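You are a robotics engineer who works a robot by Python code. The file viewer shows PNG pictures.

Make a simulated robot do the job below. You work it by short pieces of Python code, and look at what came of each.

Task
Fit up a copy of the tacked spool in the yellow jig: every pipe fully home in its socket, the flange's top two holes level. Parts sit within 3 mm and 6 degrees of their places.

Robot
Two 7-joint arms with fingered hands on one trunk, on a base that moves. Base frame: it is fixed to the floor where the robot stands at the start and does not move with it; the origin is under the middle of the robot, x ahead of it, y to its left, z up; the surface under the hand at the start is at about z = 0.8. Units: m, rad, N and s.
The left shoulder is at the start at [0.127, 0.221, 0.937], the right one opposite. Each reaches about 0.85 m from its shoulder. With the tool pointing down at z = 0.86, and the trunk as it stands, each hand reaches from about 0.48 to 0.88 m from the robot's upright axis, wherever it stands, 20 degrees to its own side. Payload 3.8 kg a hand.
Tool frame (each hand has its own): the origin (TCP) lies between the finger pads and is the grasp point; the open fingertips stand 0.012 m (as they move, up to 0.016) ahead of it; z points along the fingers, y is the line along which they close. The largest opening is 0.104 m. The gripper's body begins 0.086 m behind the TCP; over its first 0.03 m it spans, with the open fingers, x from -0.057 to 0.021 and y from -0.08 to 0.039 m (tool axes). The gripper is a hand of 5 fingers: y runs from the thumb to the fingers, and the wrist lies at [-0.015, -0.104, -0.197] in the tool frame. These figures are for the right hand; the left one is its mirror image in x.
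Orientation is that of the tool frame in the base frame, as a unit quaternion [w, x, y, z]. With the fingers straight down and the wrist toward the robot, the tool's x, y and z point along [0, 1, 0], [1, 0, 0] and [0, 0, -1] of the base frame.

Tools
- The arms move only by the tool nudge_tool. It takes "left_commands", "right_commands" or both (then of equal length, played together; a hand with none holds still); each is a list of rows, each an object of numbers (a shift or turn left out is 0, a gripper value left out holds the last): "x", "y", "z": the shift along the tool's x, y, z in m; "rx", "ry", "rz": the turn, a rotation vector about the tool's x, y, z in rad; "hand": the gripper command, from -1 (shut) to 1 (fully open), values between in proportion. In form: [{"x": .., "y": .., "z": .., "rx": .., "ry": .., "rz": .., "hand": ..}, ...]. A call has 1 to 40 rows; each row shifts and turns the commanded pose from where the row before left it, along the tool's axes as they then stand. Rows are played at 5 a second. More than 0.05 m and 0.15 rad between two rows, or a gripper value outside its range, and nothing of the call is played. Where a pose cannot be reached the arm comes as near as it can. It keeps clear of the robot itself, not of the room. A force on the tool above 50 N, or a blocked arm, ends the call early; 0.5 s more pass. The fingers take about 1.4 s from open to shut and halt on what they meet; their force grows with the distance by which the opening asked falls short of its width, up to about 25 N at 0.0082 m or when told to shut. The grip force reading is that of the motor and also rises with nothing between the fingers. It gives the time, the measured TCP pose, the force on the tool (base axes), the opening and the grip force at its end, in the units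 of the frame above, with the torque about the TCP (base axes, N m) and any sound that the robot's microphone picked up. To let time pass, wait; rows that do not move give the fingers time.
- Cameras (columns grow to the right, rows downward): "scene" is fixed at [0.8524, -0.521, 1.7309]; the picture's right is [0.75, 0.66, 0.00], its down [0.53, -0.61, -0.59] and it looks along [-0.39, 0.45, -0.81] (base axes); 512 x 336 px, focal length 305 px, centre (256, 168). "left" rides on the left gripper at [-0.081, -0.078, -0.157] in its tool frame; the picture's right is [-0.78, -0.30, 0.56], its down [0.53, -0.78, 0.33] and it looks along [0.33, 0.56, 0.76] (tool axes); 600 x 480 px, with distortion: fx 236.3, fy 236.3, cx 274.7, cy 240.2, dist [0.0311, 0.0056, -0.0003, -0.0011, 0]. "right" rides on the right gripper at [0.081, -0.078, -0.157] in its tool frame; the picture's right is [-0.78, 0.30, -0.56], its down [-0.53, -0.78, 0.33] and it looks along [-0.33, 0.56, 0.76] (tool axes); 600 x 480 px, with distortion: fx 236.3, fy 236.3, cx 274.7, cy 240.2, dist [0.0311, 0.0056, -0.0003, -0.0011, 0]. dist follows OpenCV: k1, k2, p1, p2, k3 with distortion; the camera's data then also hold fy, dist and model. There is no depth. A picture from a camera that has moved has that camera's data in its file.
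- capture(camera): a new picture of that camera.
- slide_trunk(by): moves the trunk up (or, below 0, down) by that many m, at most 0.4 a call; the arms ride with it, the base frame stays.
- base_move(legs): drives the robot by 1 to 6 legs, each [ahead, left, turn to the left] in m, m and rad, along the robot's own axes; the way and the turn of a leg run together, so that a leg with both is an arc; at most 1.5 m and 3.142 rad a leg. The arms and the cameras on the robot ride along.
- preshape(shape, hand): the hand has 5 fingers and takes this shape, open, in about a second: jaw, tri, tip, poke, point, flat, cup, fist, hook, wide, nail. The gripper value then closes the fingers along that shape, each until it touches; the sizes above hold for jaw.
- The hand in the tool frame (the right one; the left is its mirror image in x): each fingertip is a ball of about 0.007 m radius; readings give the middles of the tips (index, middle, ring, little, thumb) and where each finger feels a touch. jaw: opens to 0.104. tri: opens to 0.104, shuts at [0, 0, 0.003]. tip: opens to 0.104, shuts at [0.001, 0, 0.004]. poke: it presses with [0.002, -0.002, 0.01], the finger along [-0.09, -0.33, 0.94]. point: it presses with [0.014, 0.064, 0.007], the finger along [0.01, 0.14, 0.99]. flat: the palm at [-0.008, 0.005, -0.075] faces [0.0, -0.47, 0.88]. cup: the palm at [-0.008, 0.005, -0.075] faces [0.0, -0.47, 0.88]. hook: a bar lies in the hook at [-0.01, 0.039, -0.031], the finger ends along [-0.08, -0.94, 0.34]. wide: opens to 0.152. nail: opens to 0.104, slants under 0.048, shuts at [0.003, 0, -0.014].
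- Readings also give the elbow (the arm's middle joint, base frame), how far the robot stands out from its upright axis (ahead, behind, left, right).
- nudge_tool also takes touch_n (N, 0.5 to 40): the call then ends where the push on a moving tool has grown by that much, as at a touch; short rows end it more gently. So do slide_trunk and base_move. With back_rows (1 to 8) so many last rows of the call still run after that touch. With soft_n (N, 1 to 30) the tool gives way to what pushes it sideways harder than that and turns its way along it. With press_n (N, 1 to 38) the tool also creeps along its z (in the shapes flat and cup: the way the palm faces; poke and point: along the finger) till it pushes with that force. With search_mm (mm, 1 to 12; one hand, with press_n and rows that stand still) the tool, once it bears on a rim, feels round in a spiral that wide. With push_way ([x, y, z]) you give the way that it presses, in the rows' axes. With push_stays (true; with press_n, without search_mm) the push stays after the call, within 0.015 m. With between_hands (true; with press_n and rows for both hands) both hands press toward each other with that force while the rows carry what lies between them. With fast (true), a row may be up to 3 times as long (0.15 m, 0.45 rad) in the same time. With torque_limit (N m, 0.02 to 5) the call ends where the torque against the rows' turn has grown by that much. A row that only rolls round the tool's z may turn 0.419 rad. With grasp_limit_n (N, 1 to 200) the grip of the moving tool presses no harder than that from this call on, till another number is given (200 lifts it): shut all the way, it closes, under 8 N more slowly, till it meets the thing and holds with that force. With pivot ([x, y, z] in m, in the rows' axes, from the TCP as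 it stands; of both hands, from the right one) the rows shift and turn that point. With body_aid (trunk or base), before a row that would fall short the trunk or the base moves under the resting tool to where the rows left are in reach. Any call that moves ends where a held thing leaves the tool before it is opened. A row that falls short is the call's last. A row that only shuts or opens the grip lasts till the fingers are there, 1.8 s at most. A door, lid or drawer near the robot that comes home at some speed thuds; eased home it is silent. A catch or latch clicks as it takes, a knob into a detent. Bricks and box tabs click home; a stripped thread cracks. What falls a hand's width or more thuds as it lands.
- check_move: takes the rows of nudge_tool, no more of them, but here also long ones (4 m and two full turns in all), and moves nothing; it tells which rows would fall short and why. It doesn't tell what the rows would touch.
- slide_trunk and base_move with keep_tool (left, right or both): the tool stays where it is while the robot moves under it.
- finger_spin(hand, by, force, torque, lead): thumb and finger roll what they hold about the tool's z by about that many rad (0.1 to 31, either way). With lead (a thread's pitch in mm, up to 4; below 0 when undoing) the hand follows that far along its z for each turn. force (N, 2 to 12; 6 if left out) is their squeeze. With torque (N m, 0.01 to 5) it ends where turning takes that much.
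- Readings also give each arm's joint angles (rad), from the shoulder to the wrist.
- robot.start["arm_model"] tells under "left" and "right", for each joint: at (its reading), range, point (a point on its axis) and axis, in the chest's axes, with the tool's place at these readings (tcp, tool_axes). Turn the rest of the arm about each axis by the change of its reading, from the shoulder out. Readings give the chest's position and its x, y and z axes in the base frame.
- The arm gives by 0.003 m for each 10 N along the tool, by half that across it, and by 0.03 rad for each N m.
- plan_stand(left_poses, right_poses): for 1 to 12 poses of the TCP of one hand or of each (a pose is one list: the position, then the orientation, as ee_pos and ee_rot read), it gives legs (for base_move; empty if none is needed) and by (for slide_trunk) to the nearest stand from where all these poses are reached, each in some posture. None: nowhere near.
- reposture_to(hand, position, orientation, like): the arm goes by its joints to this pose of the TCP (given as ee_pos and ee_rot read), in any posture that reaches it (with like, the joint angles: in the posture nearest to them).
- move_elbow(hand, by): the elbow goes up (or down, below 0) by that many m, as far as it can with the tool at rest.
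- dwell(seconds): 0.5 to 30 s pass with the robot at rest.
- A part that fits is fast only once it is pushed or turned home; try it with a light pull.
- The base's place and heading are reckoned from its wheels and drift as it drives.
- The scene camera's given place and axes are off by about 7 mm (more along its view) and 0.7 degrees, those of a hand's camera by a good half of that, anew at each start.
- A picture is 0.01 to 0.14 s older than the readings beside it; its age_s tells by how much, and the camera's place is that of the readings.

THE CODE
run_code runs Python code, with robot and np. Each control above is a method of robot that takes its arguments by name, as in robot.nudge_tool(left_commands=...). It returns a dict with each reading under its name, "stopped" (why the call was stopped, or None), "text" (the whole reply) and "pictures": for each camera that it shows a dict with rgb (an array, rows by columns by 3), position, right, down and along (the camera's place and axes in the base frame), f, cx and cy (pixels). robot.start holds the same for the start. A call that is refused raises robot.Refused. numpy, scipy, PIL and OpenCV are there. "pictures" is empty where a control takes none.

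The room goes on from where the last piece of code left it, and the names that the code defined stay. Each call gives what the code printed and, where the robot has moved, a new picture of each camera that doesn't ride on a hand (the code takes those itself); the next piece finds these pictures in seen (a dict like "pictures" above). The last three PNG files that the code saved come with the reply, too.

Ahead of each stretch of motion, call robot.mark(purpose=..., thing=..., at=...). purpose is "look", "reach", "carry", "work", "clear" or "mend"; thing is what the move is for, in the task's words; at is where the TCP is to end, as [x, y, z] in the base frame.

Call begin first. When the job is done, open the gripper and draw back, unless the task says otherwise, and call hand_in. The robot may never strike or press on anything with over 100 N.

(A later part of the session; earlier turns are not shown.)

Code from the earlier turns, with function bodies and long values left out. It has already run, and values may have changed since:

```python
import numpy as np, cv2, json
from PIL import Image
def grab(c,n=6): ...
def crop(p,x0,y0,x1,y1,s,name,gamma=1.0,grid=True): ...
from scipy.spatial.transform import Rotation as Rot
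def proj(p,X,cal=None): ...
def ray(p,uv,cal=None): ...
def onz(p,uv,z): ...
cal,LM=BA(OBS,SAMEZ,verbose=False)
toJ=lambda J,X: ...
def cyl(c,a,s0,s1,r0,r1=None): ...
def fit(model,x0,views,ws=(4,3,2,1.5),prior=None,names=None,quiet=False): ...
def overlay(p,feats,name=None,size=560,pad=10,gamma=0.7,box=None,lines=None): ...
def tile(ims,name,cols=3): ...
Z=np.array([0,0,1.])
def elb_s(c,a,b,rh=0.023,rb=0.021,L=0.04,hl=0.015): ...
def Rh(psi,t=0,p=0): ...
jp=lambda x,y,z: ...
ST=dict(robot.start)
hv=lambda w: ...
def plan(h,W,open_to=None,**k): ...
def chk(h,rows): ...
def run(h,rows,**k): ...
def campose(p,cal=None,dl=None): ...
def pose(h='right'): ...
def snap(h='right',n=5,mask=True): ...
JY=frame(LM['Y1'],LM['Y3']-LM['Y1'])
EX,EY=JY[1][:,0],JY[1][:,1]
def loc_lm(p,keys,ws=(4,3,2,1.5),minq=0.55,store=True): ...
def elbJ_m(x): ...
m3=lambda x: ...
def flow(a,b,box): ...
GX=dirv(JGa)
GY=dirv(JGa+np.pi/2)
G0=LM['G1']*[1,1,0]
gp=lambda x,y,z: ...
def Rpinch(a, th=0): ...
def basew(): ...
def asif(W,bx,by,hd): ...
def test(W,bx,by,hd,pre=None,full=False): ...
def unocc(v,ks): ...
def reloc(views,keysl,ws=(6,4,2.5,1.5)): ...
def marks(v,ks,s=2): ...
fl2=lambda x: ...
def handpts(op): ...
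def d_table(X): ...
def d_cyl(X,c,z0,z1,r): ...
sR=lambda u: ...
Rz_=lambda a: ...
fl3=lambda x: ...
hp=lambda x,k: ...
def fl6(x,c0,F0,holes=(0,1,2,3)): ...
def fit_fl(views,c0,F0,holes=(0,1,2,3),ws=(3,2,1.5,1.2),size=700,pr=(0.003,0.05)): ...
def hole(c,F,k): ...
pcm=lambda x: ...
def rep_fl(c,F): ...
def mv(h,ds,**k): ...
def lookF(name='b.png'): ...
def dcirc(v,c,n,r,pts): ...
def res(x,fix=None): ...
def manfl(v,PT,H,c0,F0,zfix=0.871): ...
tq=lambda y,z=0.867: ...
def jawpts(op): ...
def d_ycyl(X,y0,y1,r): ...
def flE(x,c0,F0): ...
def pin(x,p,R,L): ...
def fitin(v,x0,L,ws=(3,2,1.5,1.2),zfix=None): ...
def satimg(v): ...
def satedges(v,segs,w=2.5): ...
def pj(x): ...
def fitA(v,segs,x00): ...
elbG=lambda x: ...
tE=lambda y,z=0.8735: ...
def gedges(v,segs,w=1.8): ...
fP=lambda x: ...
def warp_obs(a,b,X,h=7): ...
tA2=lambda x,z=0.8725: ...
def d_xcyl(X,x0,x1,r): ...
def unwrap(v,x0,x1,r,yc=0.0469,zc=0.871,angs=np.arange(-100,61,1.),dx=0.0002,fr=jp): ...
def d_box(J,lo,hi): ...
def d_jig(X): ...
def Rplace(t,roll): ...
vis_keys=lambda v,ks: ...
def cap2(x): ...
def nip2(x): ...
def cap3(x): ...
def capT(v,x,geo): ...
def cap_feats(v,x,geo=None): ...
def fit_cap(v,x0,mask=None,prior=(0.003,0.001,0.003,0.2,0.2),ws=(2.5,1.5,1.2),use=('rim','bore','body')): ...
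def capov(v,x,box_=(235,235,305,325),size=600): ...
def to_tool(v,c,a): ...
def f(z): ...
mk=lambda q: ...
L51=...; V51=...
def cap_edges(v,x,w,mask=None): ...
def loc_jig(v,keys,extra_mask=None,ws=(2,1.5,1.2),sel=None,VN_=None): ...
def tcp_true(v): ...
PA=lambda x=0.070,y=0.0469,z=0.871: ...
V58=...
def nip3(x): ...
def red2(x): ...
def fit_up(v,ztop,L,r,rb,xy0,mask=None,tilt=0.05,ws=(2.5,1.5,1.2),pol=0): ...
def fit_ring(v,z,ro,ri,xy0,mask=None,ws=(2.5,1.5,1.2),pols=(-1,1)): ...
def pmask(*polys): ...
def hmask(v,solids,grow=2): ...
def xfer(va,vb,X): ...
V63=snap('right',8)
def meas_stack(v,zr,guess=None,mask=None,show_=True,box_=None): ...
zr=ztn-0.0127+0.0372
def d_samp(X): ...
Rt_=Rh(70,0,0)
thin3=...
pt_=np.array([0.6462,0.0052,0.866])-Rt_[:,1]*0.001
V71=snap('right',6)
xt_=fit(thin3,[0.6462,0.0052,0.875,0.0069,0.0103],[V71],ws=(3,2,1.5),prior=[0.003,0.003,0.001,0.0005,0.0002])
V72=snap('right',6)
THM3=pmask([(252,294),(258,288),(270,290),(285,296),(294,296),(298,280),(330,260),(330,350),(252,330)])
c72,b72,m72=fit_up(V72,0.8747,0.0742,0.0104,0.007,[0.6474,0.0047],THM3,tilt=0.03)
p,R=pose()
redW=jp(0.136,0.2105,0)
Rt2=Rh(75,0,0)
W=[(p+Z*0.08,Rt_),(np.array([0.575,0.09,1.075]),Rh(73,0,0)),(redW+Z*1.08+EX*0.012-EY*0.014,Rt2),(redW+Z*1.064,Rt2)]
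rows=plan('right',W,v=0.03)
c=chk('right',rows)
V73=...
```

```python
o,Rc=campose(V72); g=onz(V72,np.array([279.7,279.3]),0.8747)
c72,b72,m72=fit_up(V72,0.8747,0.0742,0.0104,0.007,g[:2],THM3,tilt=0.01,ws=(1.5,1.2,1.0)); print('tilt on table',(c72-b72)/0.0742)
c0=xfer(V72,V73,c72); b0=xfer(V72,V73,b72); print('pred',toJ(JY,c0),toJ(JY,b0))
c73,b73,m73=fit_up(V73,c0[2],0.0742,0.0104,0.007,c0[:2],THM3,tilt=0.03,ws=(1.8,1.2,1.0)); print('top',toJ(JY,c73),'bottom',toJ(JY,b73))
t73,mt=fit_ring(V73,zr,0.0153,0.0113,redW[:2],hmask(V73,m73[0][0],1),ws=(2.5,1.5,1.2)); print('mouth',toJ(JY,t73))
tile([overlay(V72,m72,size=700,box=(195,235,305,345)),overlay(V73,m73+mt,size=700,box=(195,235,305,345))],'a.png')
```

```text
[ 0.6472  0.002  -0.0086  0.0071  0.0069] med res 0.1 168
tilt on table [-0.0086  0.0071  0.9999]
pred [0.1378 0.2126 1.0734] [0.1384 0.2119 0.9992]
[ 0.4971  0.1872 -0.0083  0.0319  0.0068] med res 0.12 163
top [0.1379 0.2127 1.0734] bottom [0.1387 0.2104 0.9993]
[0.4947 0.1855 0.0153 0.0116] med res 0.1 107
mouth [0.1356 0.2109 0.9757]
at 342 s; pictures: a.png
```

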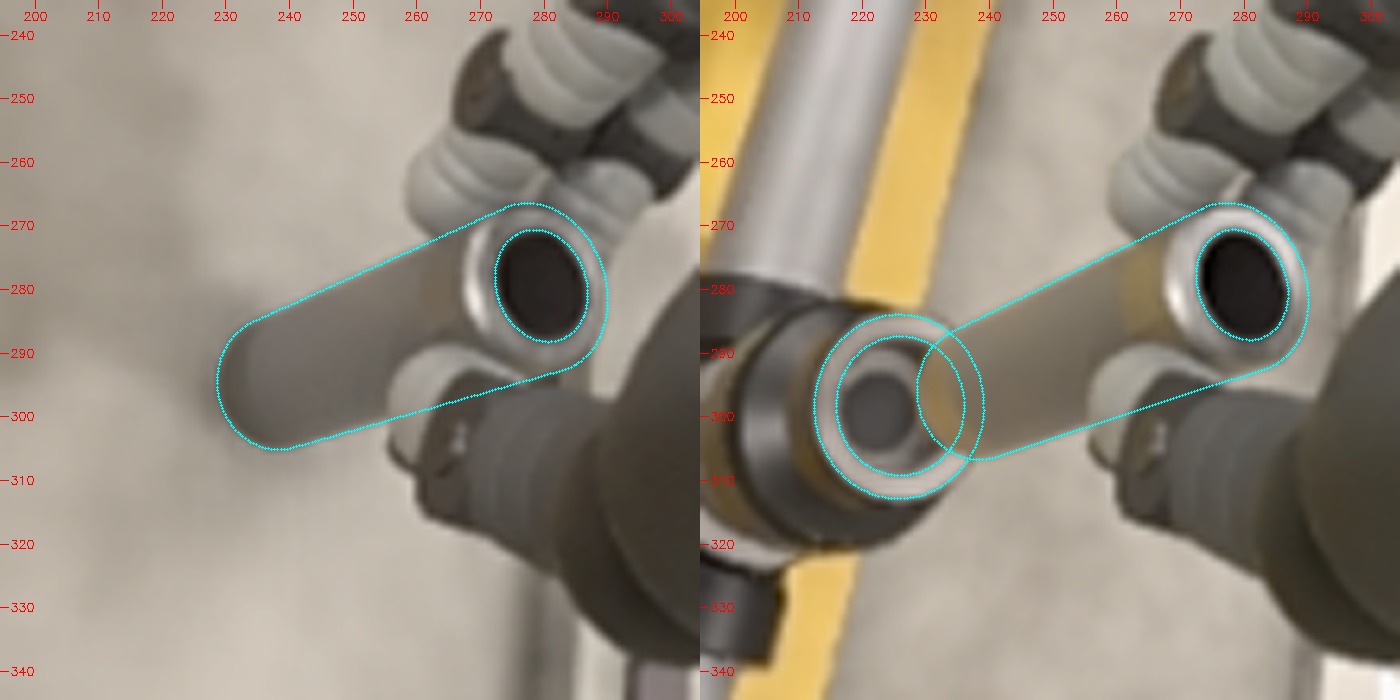

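```python
p,R=pose(); a=(c73-b73)/np.linalg.norm(c73-b73); w=np.cross(a,Z); D=Rot.from_rotvec(w).as_matrix()
foot=t73+Z*0.003; p1=foot+D@(p-b73); R1=D@R
r=run('right',plan('right',[(p1+Z*0.006,R1),(p1,R1)],v=0.008))
V74=snap('right',6); V74['dl']=np.zeros(6)
c0=xfer(V73,V74,c73); b0=xfer(V73,V74,b73); print('pred',toJ(JY,c0),toJ(JY,b0),'flow',flow(V73,V74,(245,275,285,288)))
S74=[cyl(b0,c0-b0,0,0.0742,0.0104)]
t74,mt=fit_ring(V74,zr,0.0153,0.0116,redW[:2],hmask(V74,S74,1),ws=(2,1.5,1.2)); print('mouth',toJ(JY,t74))
tile([overlay(V74,[(S74,0)]+mt,size=700,box=(205,250,295,330)),crop(V74,205,250,295,330,700/90,None,0.6)],'a.png')
```

```text
t 343.4 stop: None | right [0.4926 0.1856 1.0444] J [0.1335 0.2109 1.0444] open 0.0148 grip 8.6 F [0.0, -0.7, -0.8] M [0.0, -0.01, 0.02] q [1.642, 0.892, -1.005, 1.691, 1.679, -1.384, -0.161]
    right_touch: [[0.006, 0.0081, 0.004], [-0.0062, 0.0102, 0.0037], -, -, [-0.0009, -0.0103, 0.0028]]
    right joints allow a turn about the tool's z of: [3.142, -1.396]
pred [0.1348 0.2112 1.0551] [0.1348 0.2111 0.9809] flow [-0.5104  0.2921]
[0.4949 0.1862 0.0153 0.0113] med res 0.1 81
mouth [0.1358 0.2115 0.9757]
at 343 s; pictures: scene, a.png
```

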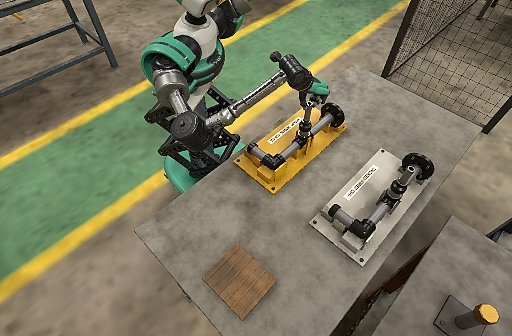

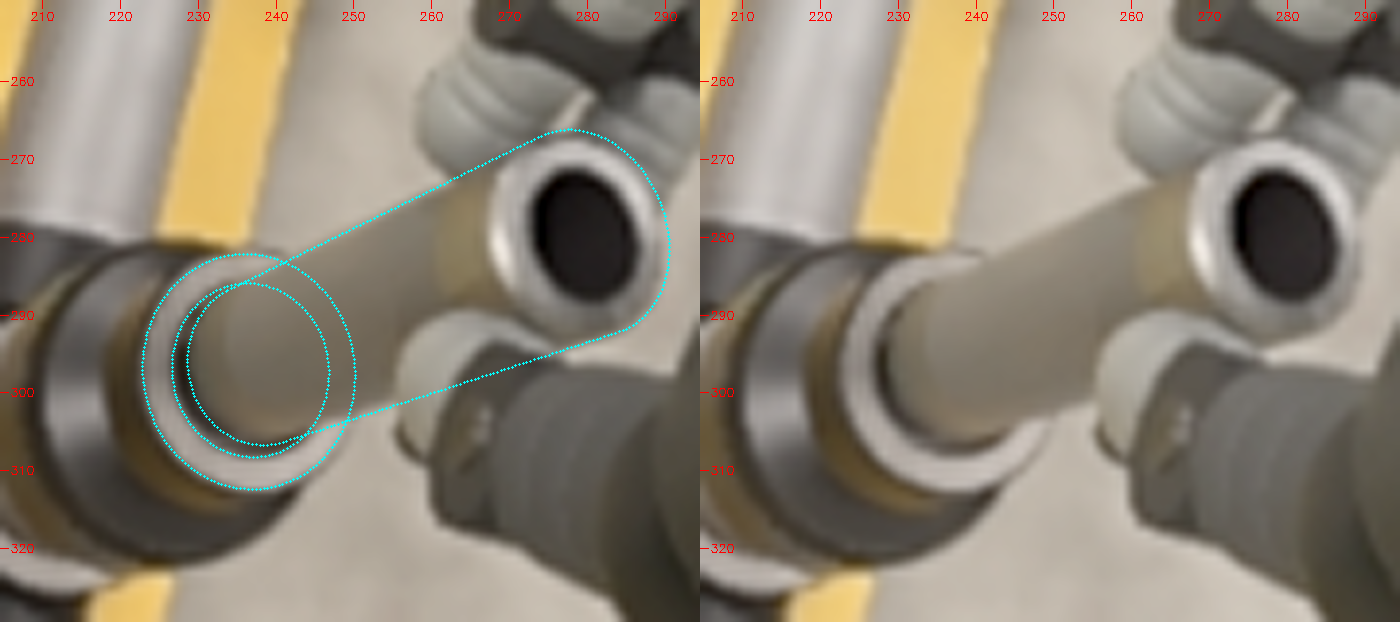

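```python
r=mv('right',[(0.8,0.3,-1.5),(1,0.3,-4),(1,0.3,-6.5),(1,0.3,-9),(1,0.3,-12),(1,0.3,-14.5),(1,0.3,-16.5),(1,0.3,-18),(1,0.3,-18),(1,0.3,-18)],touch_n=4.5)
V75=snap('right',6); V75['dl']=np.zeros(6)
c0=xfer(V73,V75,c73); b0=xfer(V73,V75,b73); print('pred',toJ(JY,c0),toJ(JY,b0),'flow',flow(V73,V75,(262,268,288,290)))
tile([crop(V74,205,250,295,330,700/90,None,0.6),crop(V75,205,250,295,330,700/90,None,0.6)],'a.png')
```

```text
t 345.6 stop: stopped in row 8 (right hand): the force on the tool changed by as much as was asked; the commanded pose now lies on the row's line, as far along as the tool got | right [0.4939 0.1862 1.0327] J [0.1348 0.2115 1.0327] open 0.0147 grip 11.5 F [0.1, 0.1, -0.6] M [0.02, 0.05, 0.02] q [1.616, 0.902, -1.007, 1.703, 1.667, -1.363, -0.168]
    right_touch: [[0.0057, 0.0082, 0.0035], [-0.0066, 0.0092, 0.0029], -, -, [-0.0013, -0.0102, 0.0021]]
    right joints allow a turn about the tool's z of: [3.316, -1.571]
    stopped in row 8 (right hand): the force on the tool changed by as much as was asked; the commanded pose now lies on the row's line, as far along as the tool got
pred [0.1352 0.2106 1.0421] [0.1352 0.2106 0.9679] flow [ 0.0161 -0.0031]
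at 346 s; pictures: scene, a.png
```

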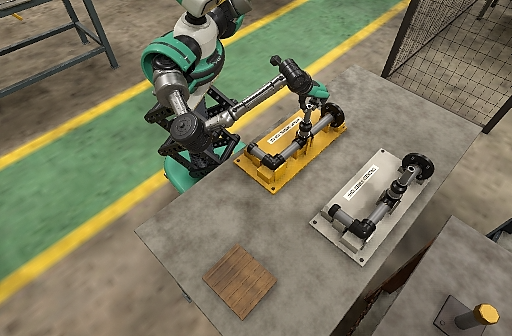

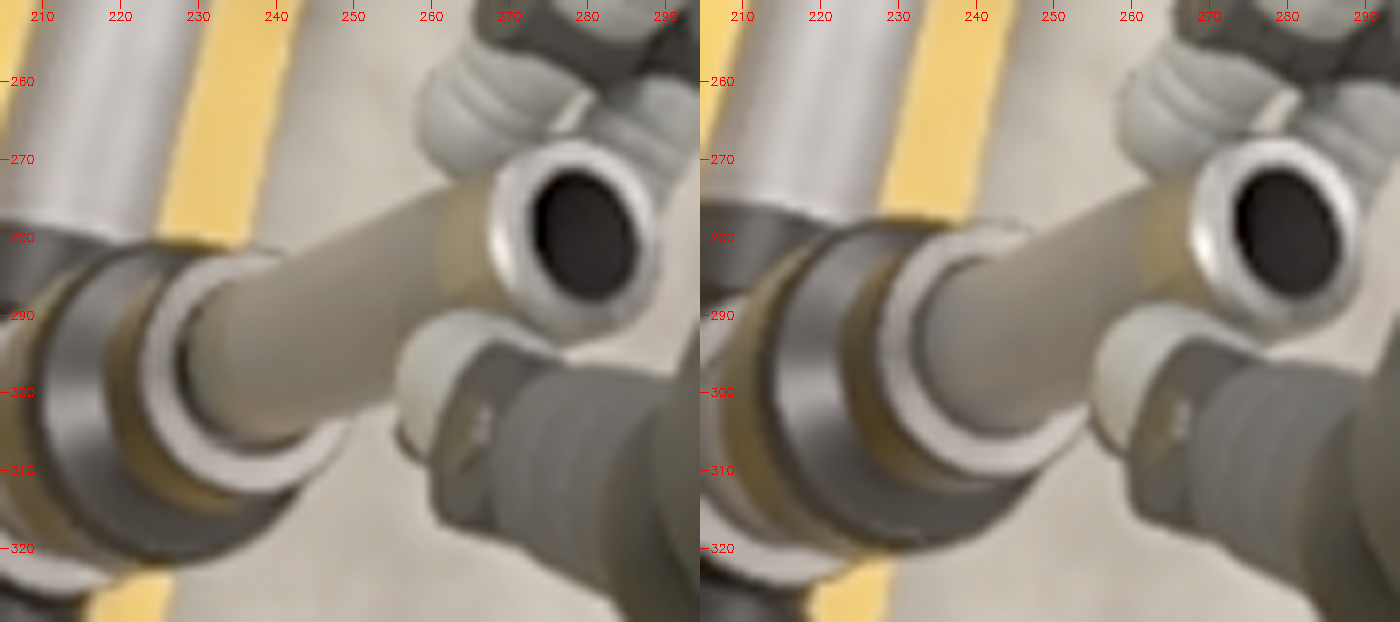

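```python
p,R=pose()
robot.mark(purpose='clear',thing='thin nipple',at=list(map(float,p+Z*0.05)))
rows=[{'hand':hv(0.038)}]+plan('right',[(p+Z*0.05,R)],v=0.018)
r=run('right',rows)
V76=snap('right',8); V76['dl']=np.zeros(6); L76=snap('left',8)
Image.fromarray(cv2.resize(V76['rgb'],None,fx=1.8,fy=1.8,interpolation=cv2.INTER_CUBIC)).save('a.png')
tile([crop(V76,175,250,285,350,7,None,0.7),crop(L76,470,185,580,285,7,None,0.7)],'b.png')
```

```text
t 348.2 stop: None | right [0.494  0.1863 1.0816] J [0.1349 0.2117 1.0816] open 0.0394 grip 0.1 F [0.1, 0.4, -1.3] M [-0.02, 0.02, -0.01] q [1.707, 0.843, -0.972, 1.627, 1.691, -1.464, -0.15]
    right joints allow a turn about the tool's z of: [2.967, -1.222]
at 348 s; pictures: scene, a.png, b.png
```

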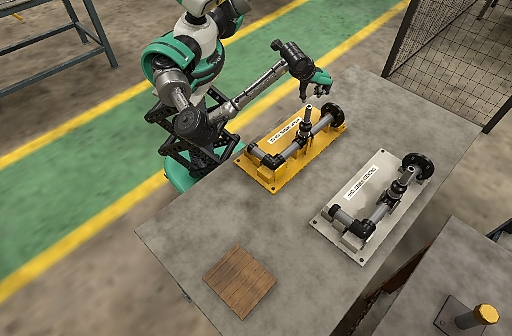

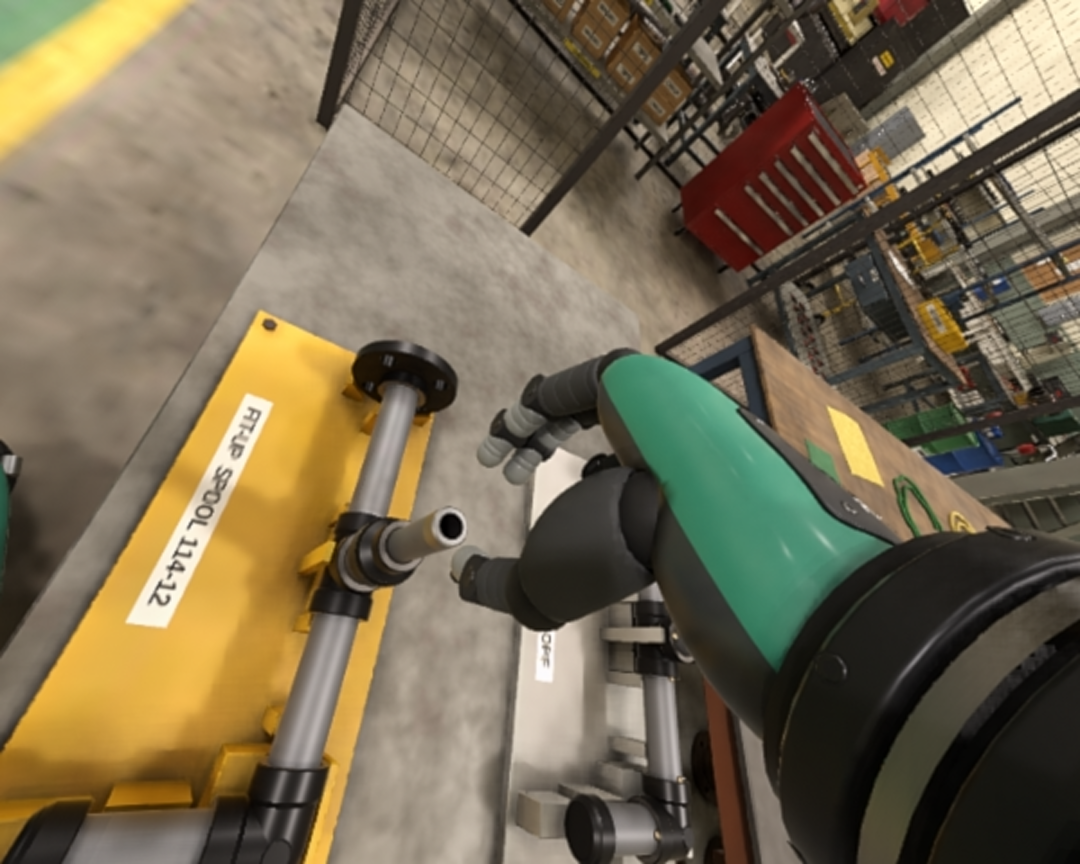

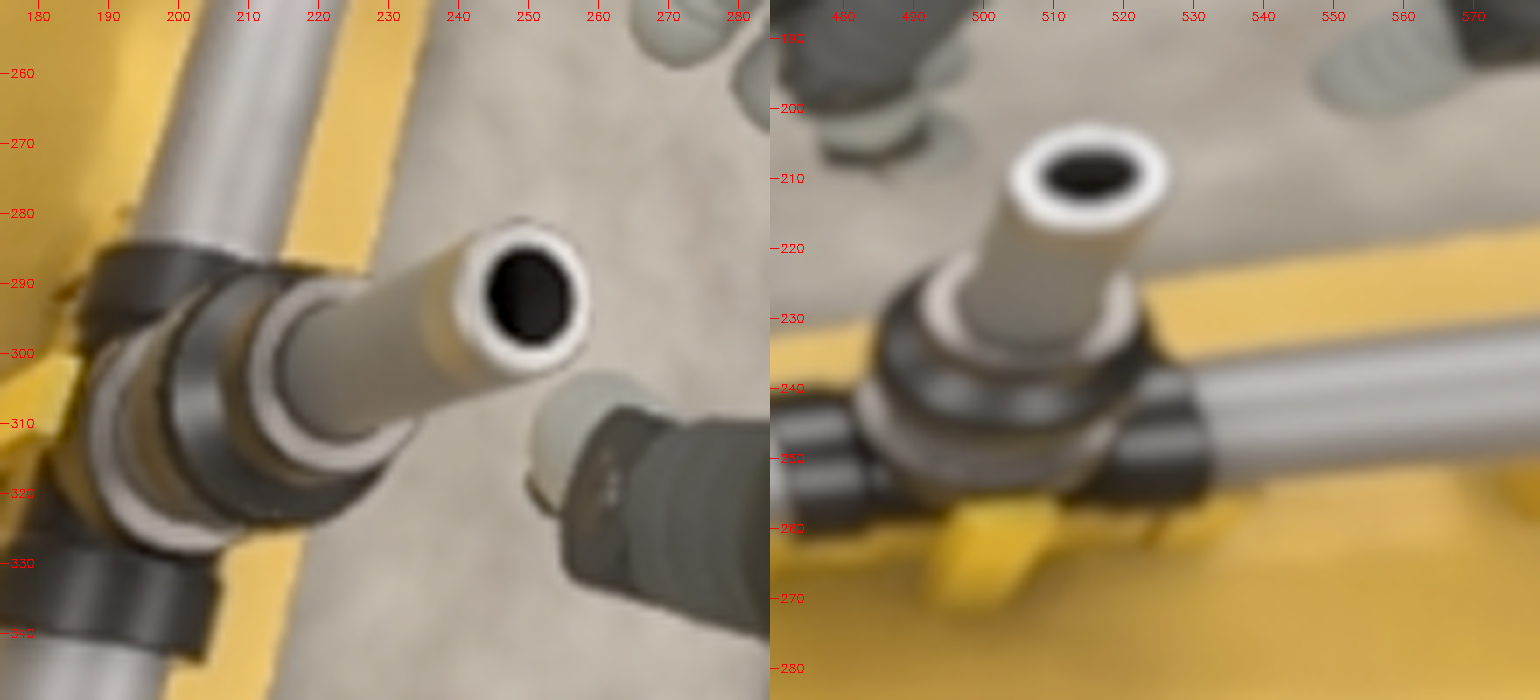

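```python
L76['dl']=np.zeros(6); loc_lm(L76,['Y3','G3'],store=False); loc_lm(V76,['Y3'],store=False)
def tri_rays(O):
    A=np.zeros((3,3)); b=np.zeros(3)
    for o,d in O:
        d=d/np.linalg.norm(d); M=np.eye(3)-np.outer(d,d); A+=M; b+=M@o
    return np.linalg.solve(A,b)
rays=[];ims=[]
for v,uv in ((V76,(250.2,291.8)),(L76,(515.2,209.5))):
    g=onz(v,np.array(uv),1.041); c,mc=fit_ring(v,1.041,0.0102,0.0068,g[:2],ws=(1.5,1.2,1.0)); print(v['cam'],toJ(JY,c))
    o=campose(v)[0]; rays.append((o,c-o))
    t,mt=fit_ring(v,zr,0.0153,0.0113,redW[:2],hmask(v,[cyl(c,Z,-0.066,0,0.0104)],1),ws=(2,1.5,1.2)); print('  reducer',toJ(JY,t))
    ims.append(overlay(v,mc+mt,size=650,pad=14))
T_=tri_rays(rays); print('thin top',toJ(JY,T_))
toG=lambda X:np.array([(X-G0)@GX,(X-G0)@GY,X[2]])
print('sample thin top',toG(LM['Gthin']))
tile(ims,'a.png')
```

```text
loc [-0.0002 -0.0001  0.0002  0.0005 -0.0012 -0.0003] [('Y3', [-0.0, -0.2]), ('G3', [-0.2, 0.1])]
loc [-0.0002  0.0003 -0.     -0.0008 -0.0006 -0.0005] [('Y3', [-0.1, 0.2])]
[0.4951 0.1851 0.0095 0.0068] med res 0.11 102
right [0.1361 0.2106 1.041 ]
[0.4953 0.1855 0.0152 0.0113] med res 0.1 60
  reducer [0.1362 0.2109 0.9757]
[0.4948 0.1858 0.0102 0.006 ] med res 0.22 98
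left [0.1358 0.2112 1.041 ]
[0.4947 0.1858 0.0157 0.0113] med res 0.2 54
  reducer [0.1356 0.2112 0.9757]
thin top [0.1364 0.2109 1.0399]
sample thin top [0.1352 0.2111 1.0409]
at 348 s; pictures: a.png
```

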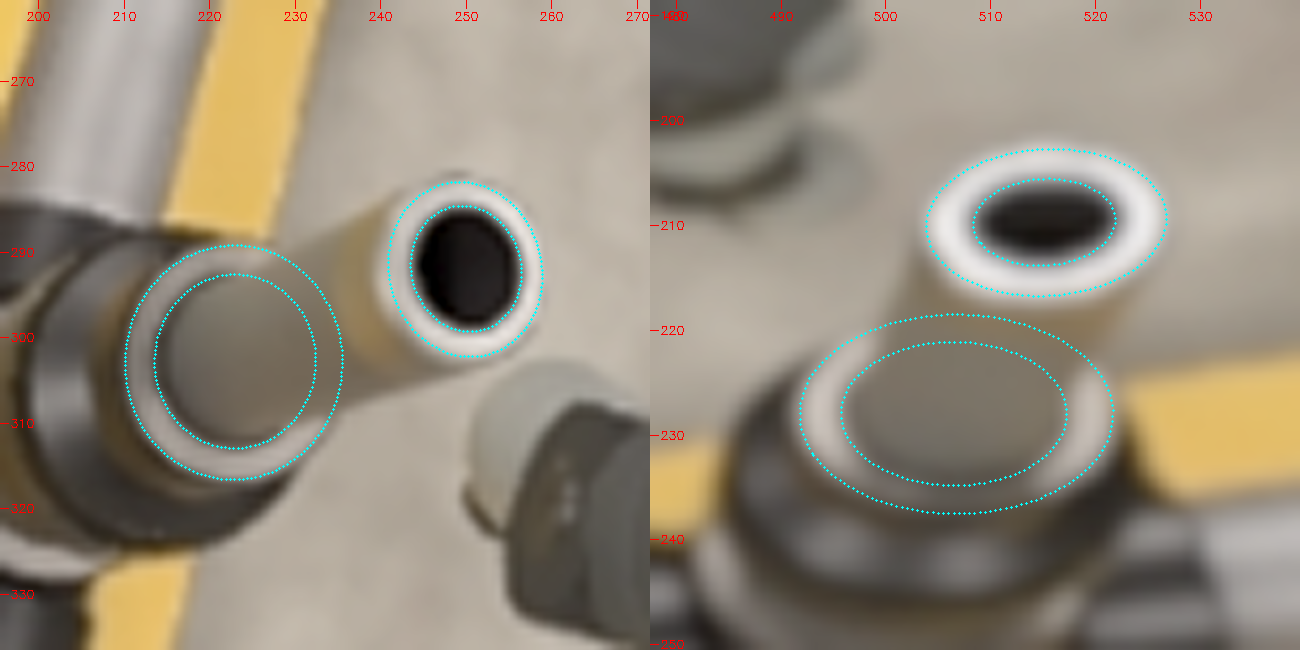

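```python
def unwrapY(v,y0,y1,r,xc=0.1361,zc=0.871,angs=np.arange(-90,31,1.),dy=0.0002,fr=jp):
    ys=np.arange(y0,y1,dy); A,Y=np.meshgrid(angs,ys,indexing='ij')
    O=fr(0,0,0); ex=fr(1,0,0)-O; ey=fr(0,1,0)-O
    P=O+Y[...,None]*ey+(xc+r*np.sin(np.radians(A)))[...,None]*ex+(zc+r*np.cos(np.radians(A)))[...,None]*Z
    q=proj(v,P).astype(np.float32); im=cv2.remap(v['rgb'],q[...,0],q[...,1],cv2.INTER_CUBIC)
    im=np.ascontiguousarray((255*(im/255.)**0.7).astype(np.uint8))
    for y in np.arange(np.ceil(y0*100)/100,y1,0.01):
        X=int(round((y-y0)/dy)); cv2.line(im,(X,0),(X,10),(255,0,0),1); cv2.putText(im,str(int(round(y*1000))),(X-12,22),0,0.4,(255,0,0),1)
    return im
tile([unwrapY(v,0.05,0.42,r_,dy=0.00025) for v in (V63,V76,L76) for r_ in (0.0167,0.0225)]+[unwrapY(V76,0.05,0.42,0.0225,dy=0.00025,fr=gp),unwrapY(L51,0.05,0.42,0.0225,dy=0.00025,fr=gp)],'a.png',cols=1)
```

```text
at 348 s; pictures: a.png
```

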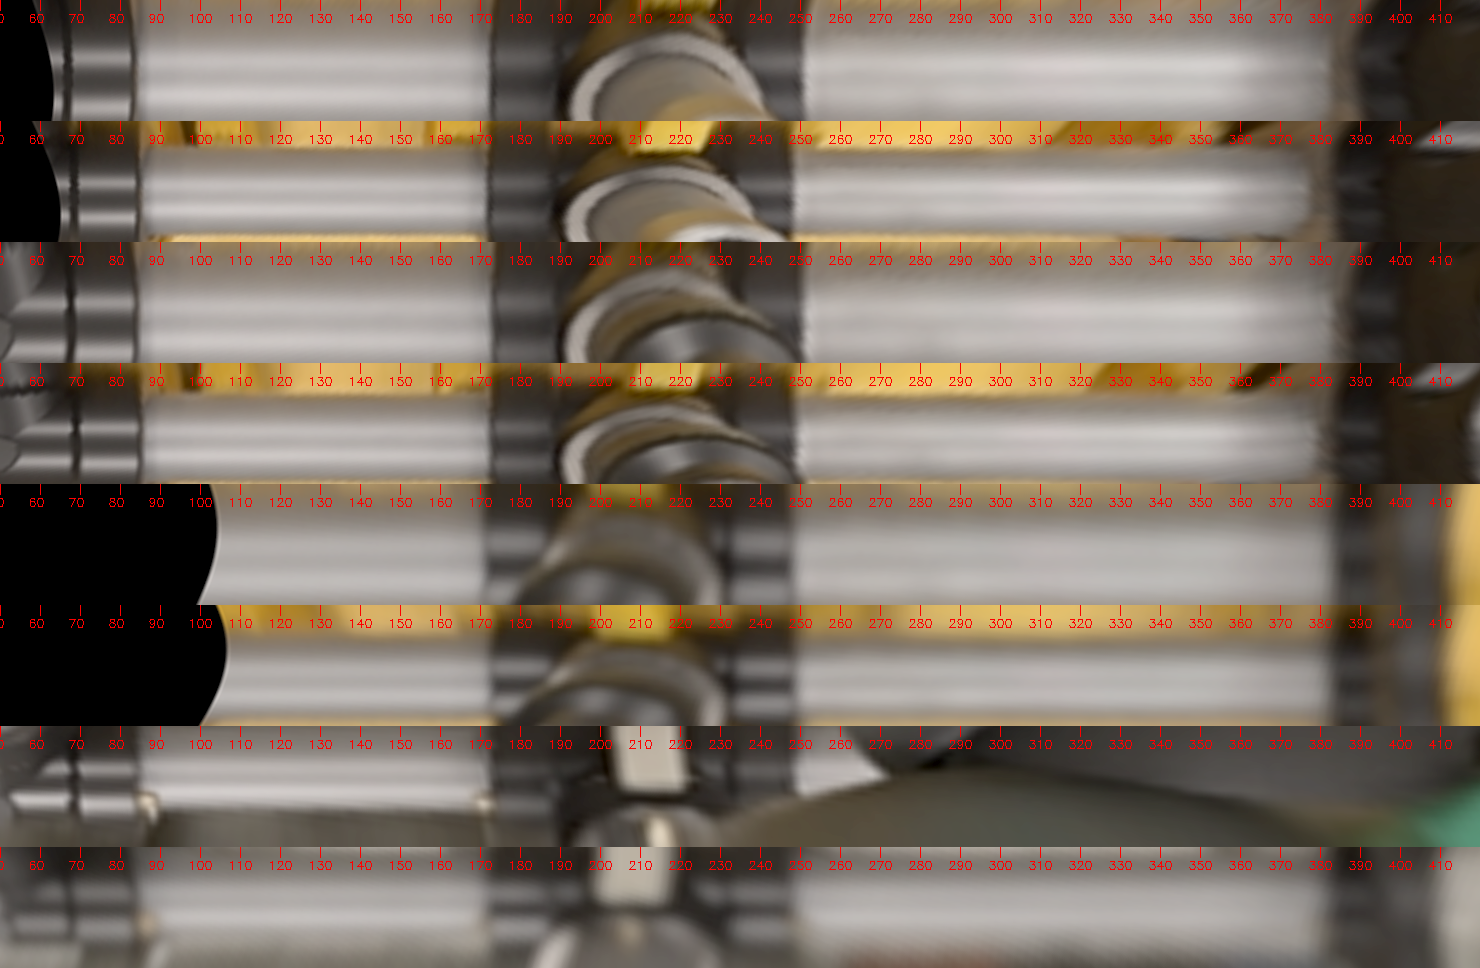

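```python
p,R=pose(); pe=np.array([0.46,-0.12,1.04]); Re=Rh(78,4,-8)
robot.mark(purpose='clear',thing='fitted spool',at=list(map(float,pe)))
rows=plan('right',[(p+Z*0.02-EY*0.06,R),(pe,Re)],open_to=0.104,v=0.035)
# open the fingers only once they are away from the branch
for i,r_ in enumerate(rows):
    if i<3: r_.pop('hand',None)
c=chk('right',rows)
if 'every row' in c['text']:
    r=run('right',rows)
    V77=snap('right',10); V77['dl']=np.zeros(6)
    Image.fromarray(cv2.resize(V77['rgb'],None,fx=2,fy=2,interpolation=cv2.INTER_CUBIC)).save('a.png')
    S77=grab('scene',10); crop(S77,220,85,450,280,5.5,'b.png',0.8,grid=False)
```

```text
CHECK 12 every row is in reach
right fingertips at the last pose, as now bent (base frame): [[0.458, -0.095, 1.04], [0.474, -0.099, 1.039], [0.485, -0.143, 1.091], [0.496, -0.147, 1.097], [0.454, -0.148, 1.033]]
t 351.0 stop: None | right [ 0.4608 -0.1212  1.0396] J [ 0.1224 -0.0974  1.0396] open 0.1031 grip 0.1 F [-0.7, 0.3, 0.0] M [-0.01, 0.05, -0.03] q [1.381, 1.73, -0.89, 1.662, 2.354, -1.468, -0.951]
    right joints allow a turn about the tool's z of: [4.189, -0.698]
at 351 s; pictures: scene, a.png, b.png
```

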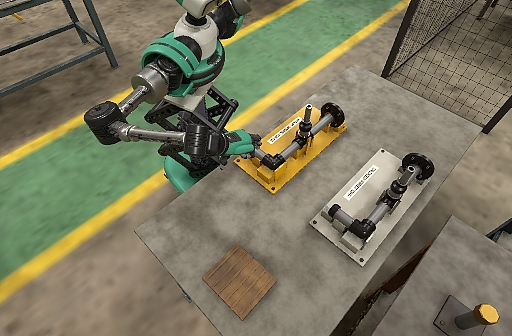

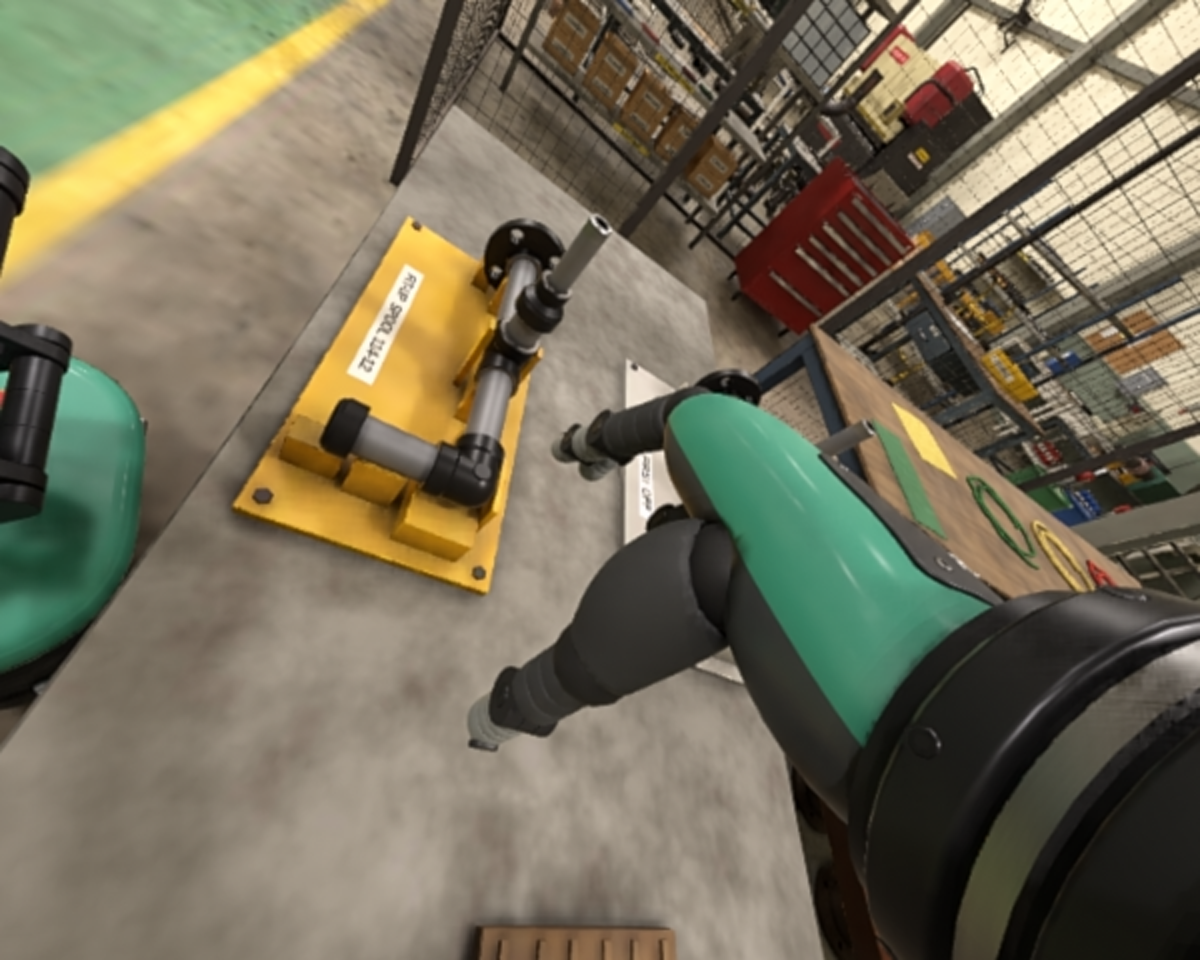

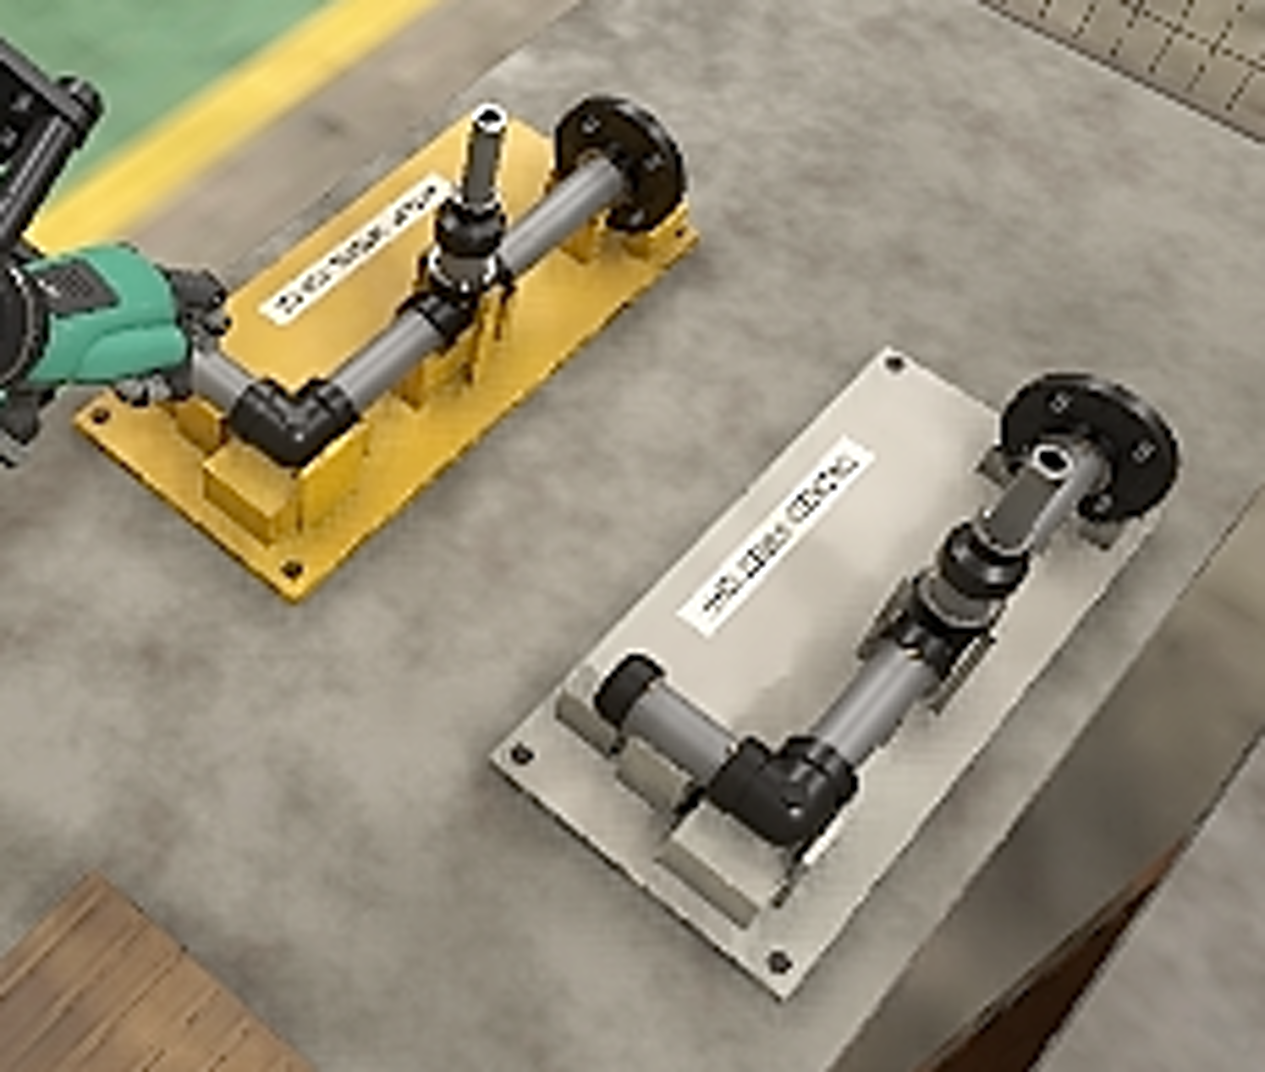

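```python
V77['mask']=np.zeros((480,600),bool)
loc_lm(V77,['Y1','Y2','Y3'],store=False)
def capJ(x,fr=jp):
    c=fr(x[0],x[1],x[2]); a=fr(1,x[3],0)-fr(0,0,0); return [([cyl(c,a,-0.0147,0,0.0225),cyl(c,a,-0.0205,-0.0147,0.0175,0.021)],1)]
xc77=fit(capJ,[0.040,0.0469,0.8705,0],[V77],ws=(2,1.5,1.2),prior=[0.003,0.002,0.0004,0.05])
xe77=fit(m3,[0.1365,0.0467,0],[V77],ws=(2,1.5,1.2))
V58['dl']=np.zeros(6); loc_lm(V58,['Y1','Y3'],store=False)
xc58=fit(capJ,[0.040,0.0469,0.8705,0],[V58,V77],ws=(2,1.5,1.2),prior=[0.003,0.002,0.002,0.05])
xe58=fit(lambda x:elbJ_m(x),[0.1365,0.0467,0.8705,0],[V58,V77],ws=(2,1.5,1.2))
# sample, scene camera
S77['dl']=np.zeros(6); S77.setdefault('ep',0)
loc_lm(S77,['G1','G2','G3','Y1','Y2'],store=False)
xcs=fit(lambda x:capJ(x,gp),[0.040,0.0469,0.871,0],[S77],ws=(2,1.5,1.2),prior=[0.003,0.002,0.0003,0.01])
elbG=lambda x:[(elb_s(gp(x[0],x[1],0.871),-GX,GY,0.0225,0.0205,0.0385,0.0149),1)]
xes=fit(elbG,[0.1361,0.0469],[S77],ws=(2,1.5,1.2))
tile([overlay(V77,capJ(xc77)+m3(xe77),size=700,pad=10),overlay(S77,capJ(xcs,gp)+elbG(xes),size=700,pad=8)],'a.png')
ims=[]
for v in (V77,V58,V51):
    q=proj(v,jp(0.1361,0.395,0.871)); x0,y0=int(q[0]-40),max(int(q[1]-40),0); ims.append(crop(v,x0,y0,x0+80,y0+80,6.2,None,0.6))
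tile(ims,'b.png')
```

```text
loc [ 0.0005  0.0003  0.0001 -0.0004  0.0016 -0.0002] [('Y1', [0.1, 0.2]), ('Y2', [0.1, 0.0]), ('Y3', [0.1, -0.1])]
[0.04   0.0394 0.8807 0.0051] med res 0.2 90
[0.1376 0.0477 0.0137] med res 0.43 122
loc [-0.0005  0.0002  0.0002 -0.002  -0.0015 -0.001 ] [('Y1', [-0.0, -0.1]), ('Y3', [-0.3, 0.2])]
[0.04   0.0473 0.871  0.0239] med res 0.28 205
[ 0.1368  0.0477  0.8705 -0.0099] med res 0.36 246
loc [-0.      0.     -0.     -0.0002 -0.0001  0.0001] [('G1', [0.1, 0.1]), ('G2', [0.0, -0.0]), ('G3', [0.0, 0.1]), ('Y1', [-0.1, -0.1]), ('Y2', [0.0, 0.0])]
[ 0.0385  0.0475  0.871  -0.0021] med res 0.1 40
[0.1362 0.0466] med res 0.11 77
at 351 s; pictures: a.png, b.png
```

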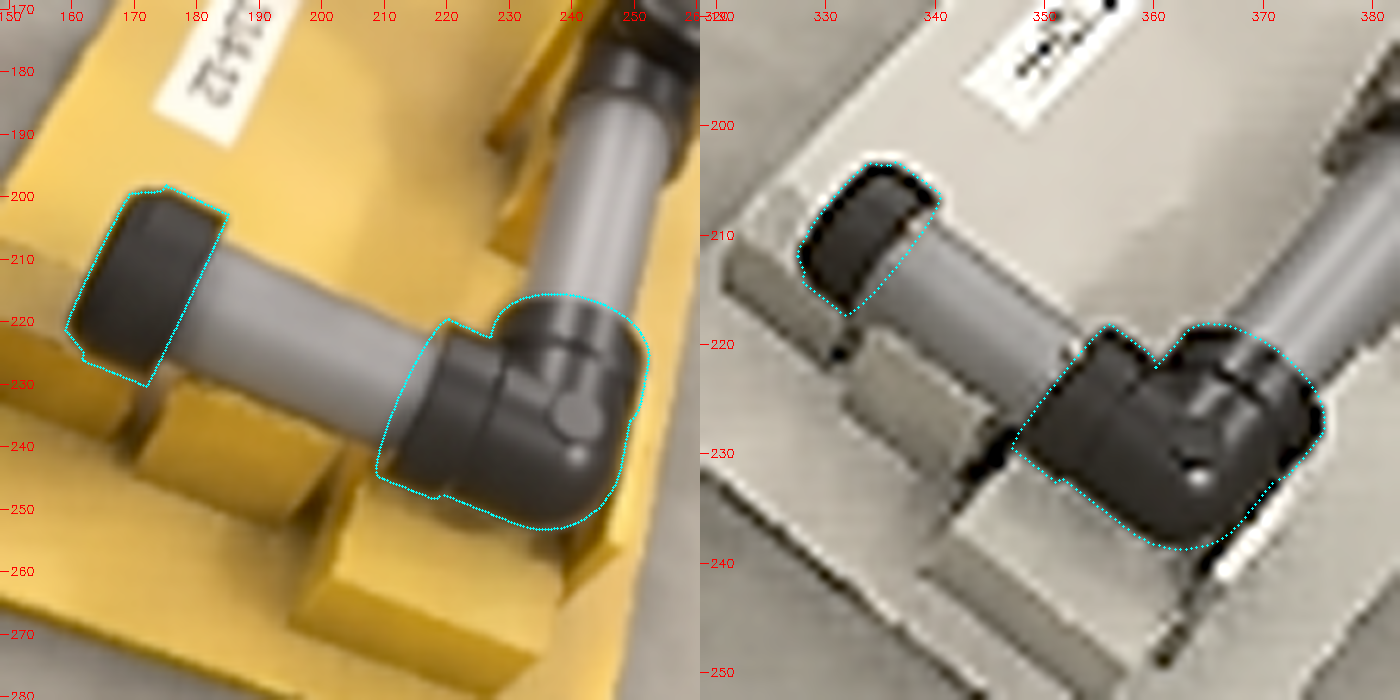

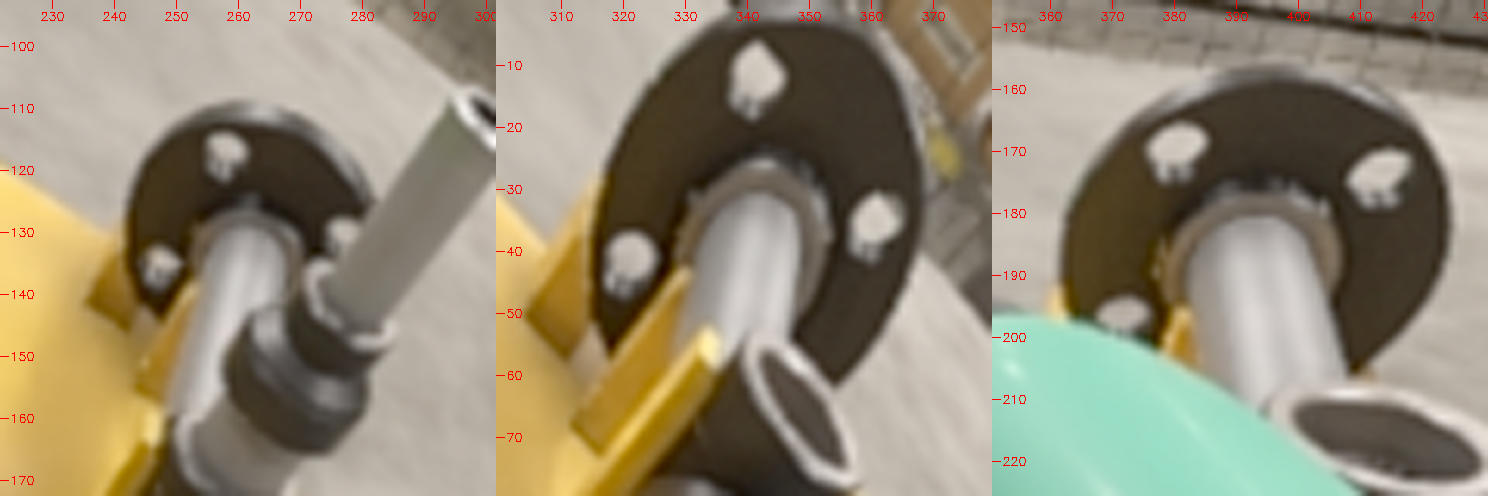

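```python
def ony(v,uv,y):
    o,d=ray(v,np.array(uv,float)); oj=toJ(JY,o); dj=d@JY[1]; return oj+dj*(y-oj[1])/dj[1]
for nm_,v,a,b in (('V51 top pair',V51,(380.5,170.2),(413,174.5)),('V58 top pair',V58,(341.5,12),(360.7,36)),('V77 left pair',V77,(258,117.6),(247.5,135.8))):
    A=ony(v,a,0.3935); B=ony(v,b,0.3935); d=B-A
    print(nm_,A,B,'angle',round(float(np.degrees(np.arctan2(d[2],d[0]))),1))
L77=snap('left',8)
print('left camera change since L51 (flange):',flow(L51,L77,(372,235,400,288)))
```

```text
V51 top pair [0.1073 0.3935 0.8995] [0.1626 0.3935 0.8997] angle 0.2
V58 top pair [0.1069 0.3935 0.8993] [0.1631 0.3935 0.8993] angle -0.1
V77 left pair [0.1078 0.3935 0.8998] [0.1083 0.3935 0.8435] angle -89.4
left camera change since L51 (flange): [-0.0223 -0.0004]
at 351 s; pictures: none, as the robot has not moved
```

Request:
hand_in()

```text
Handed in.
```

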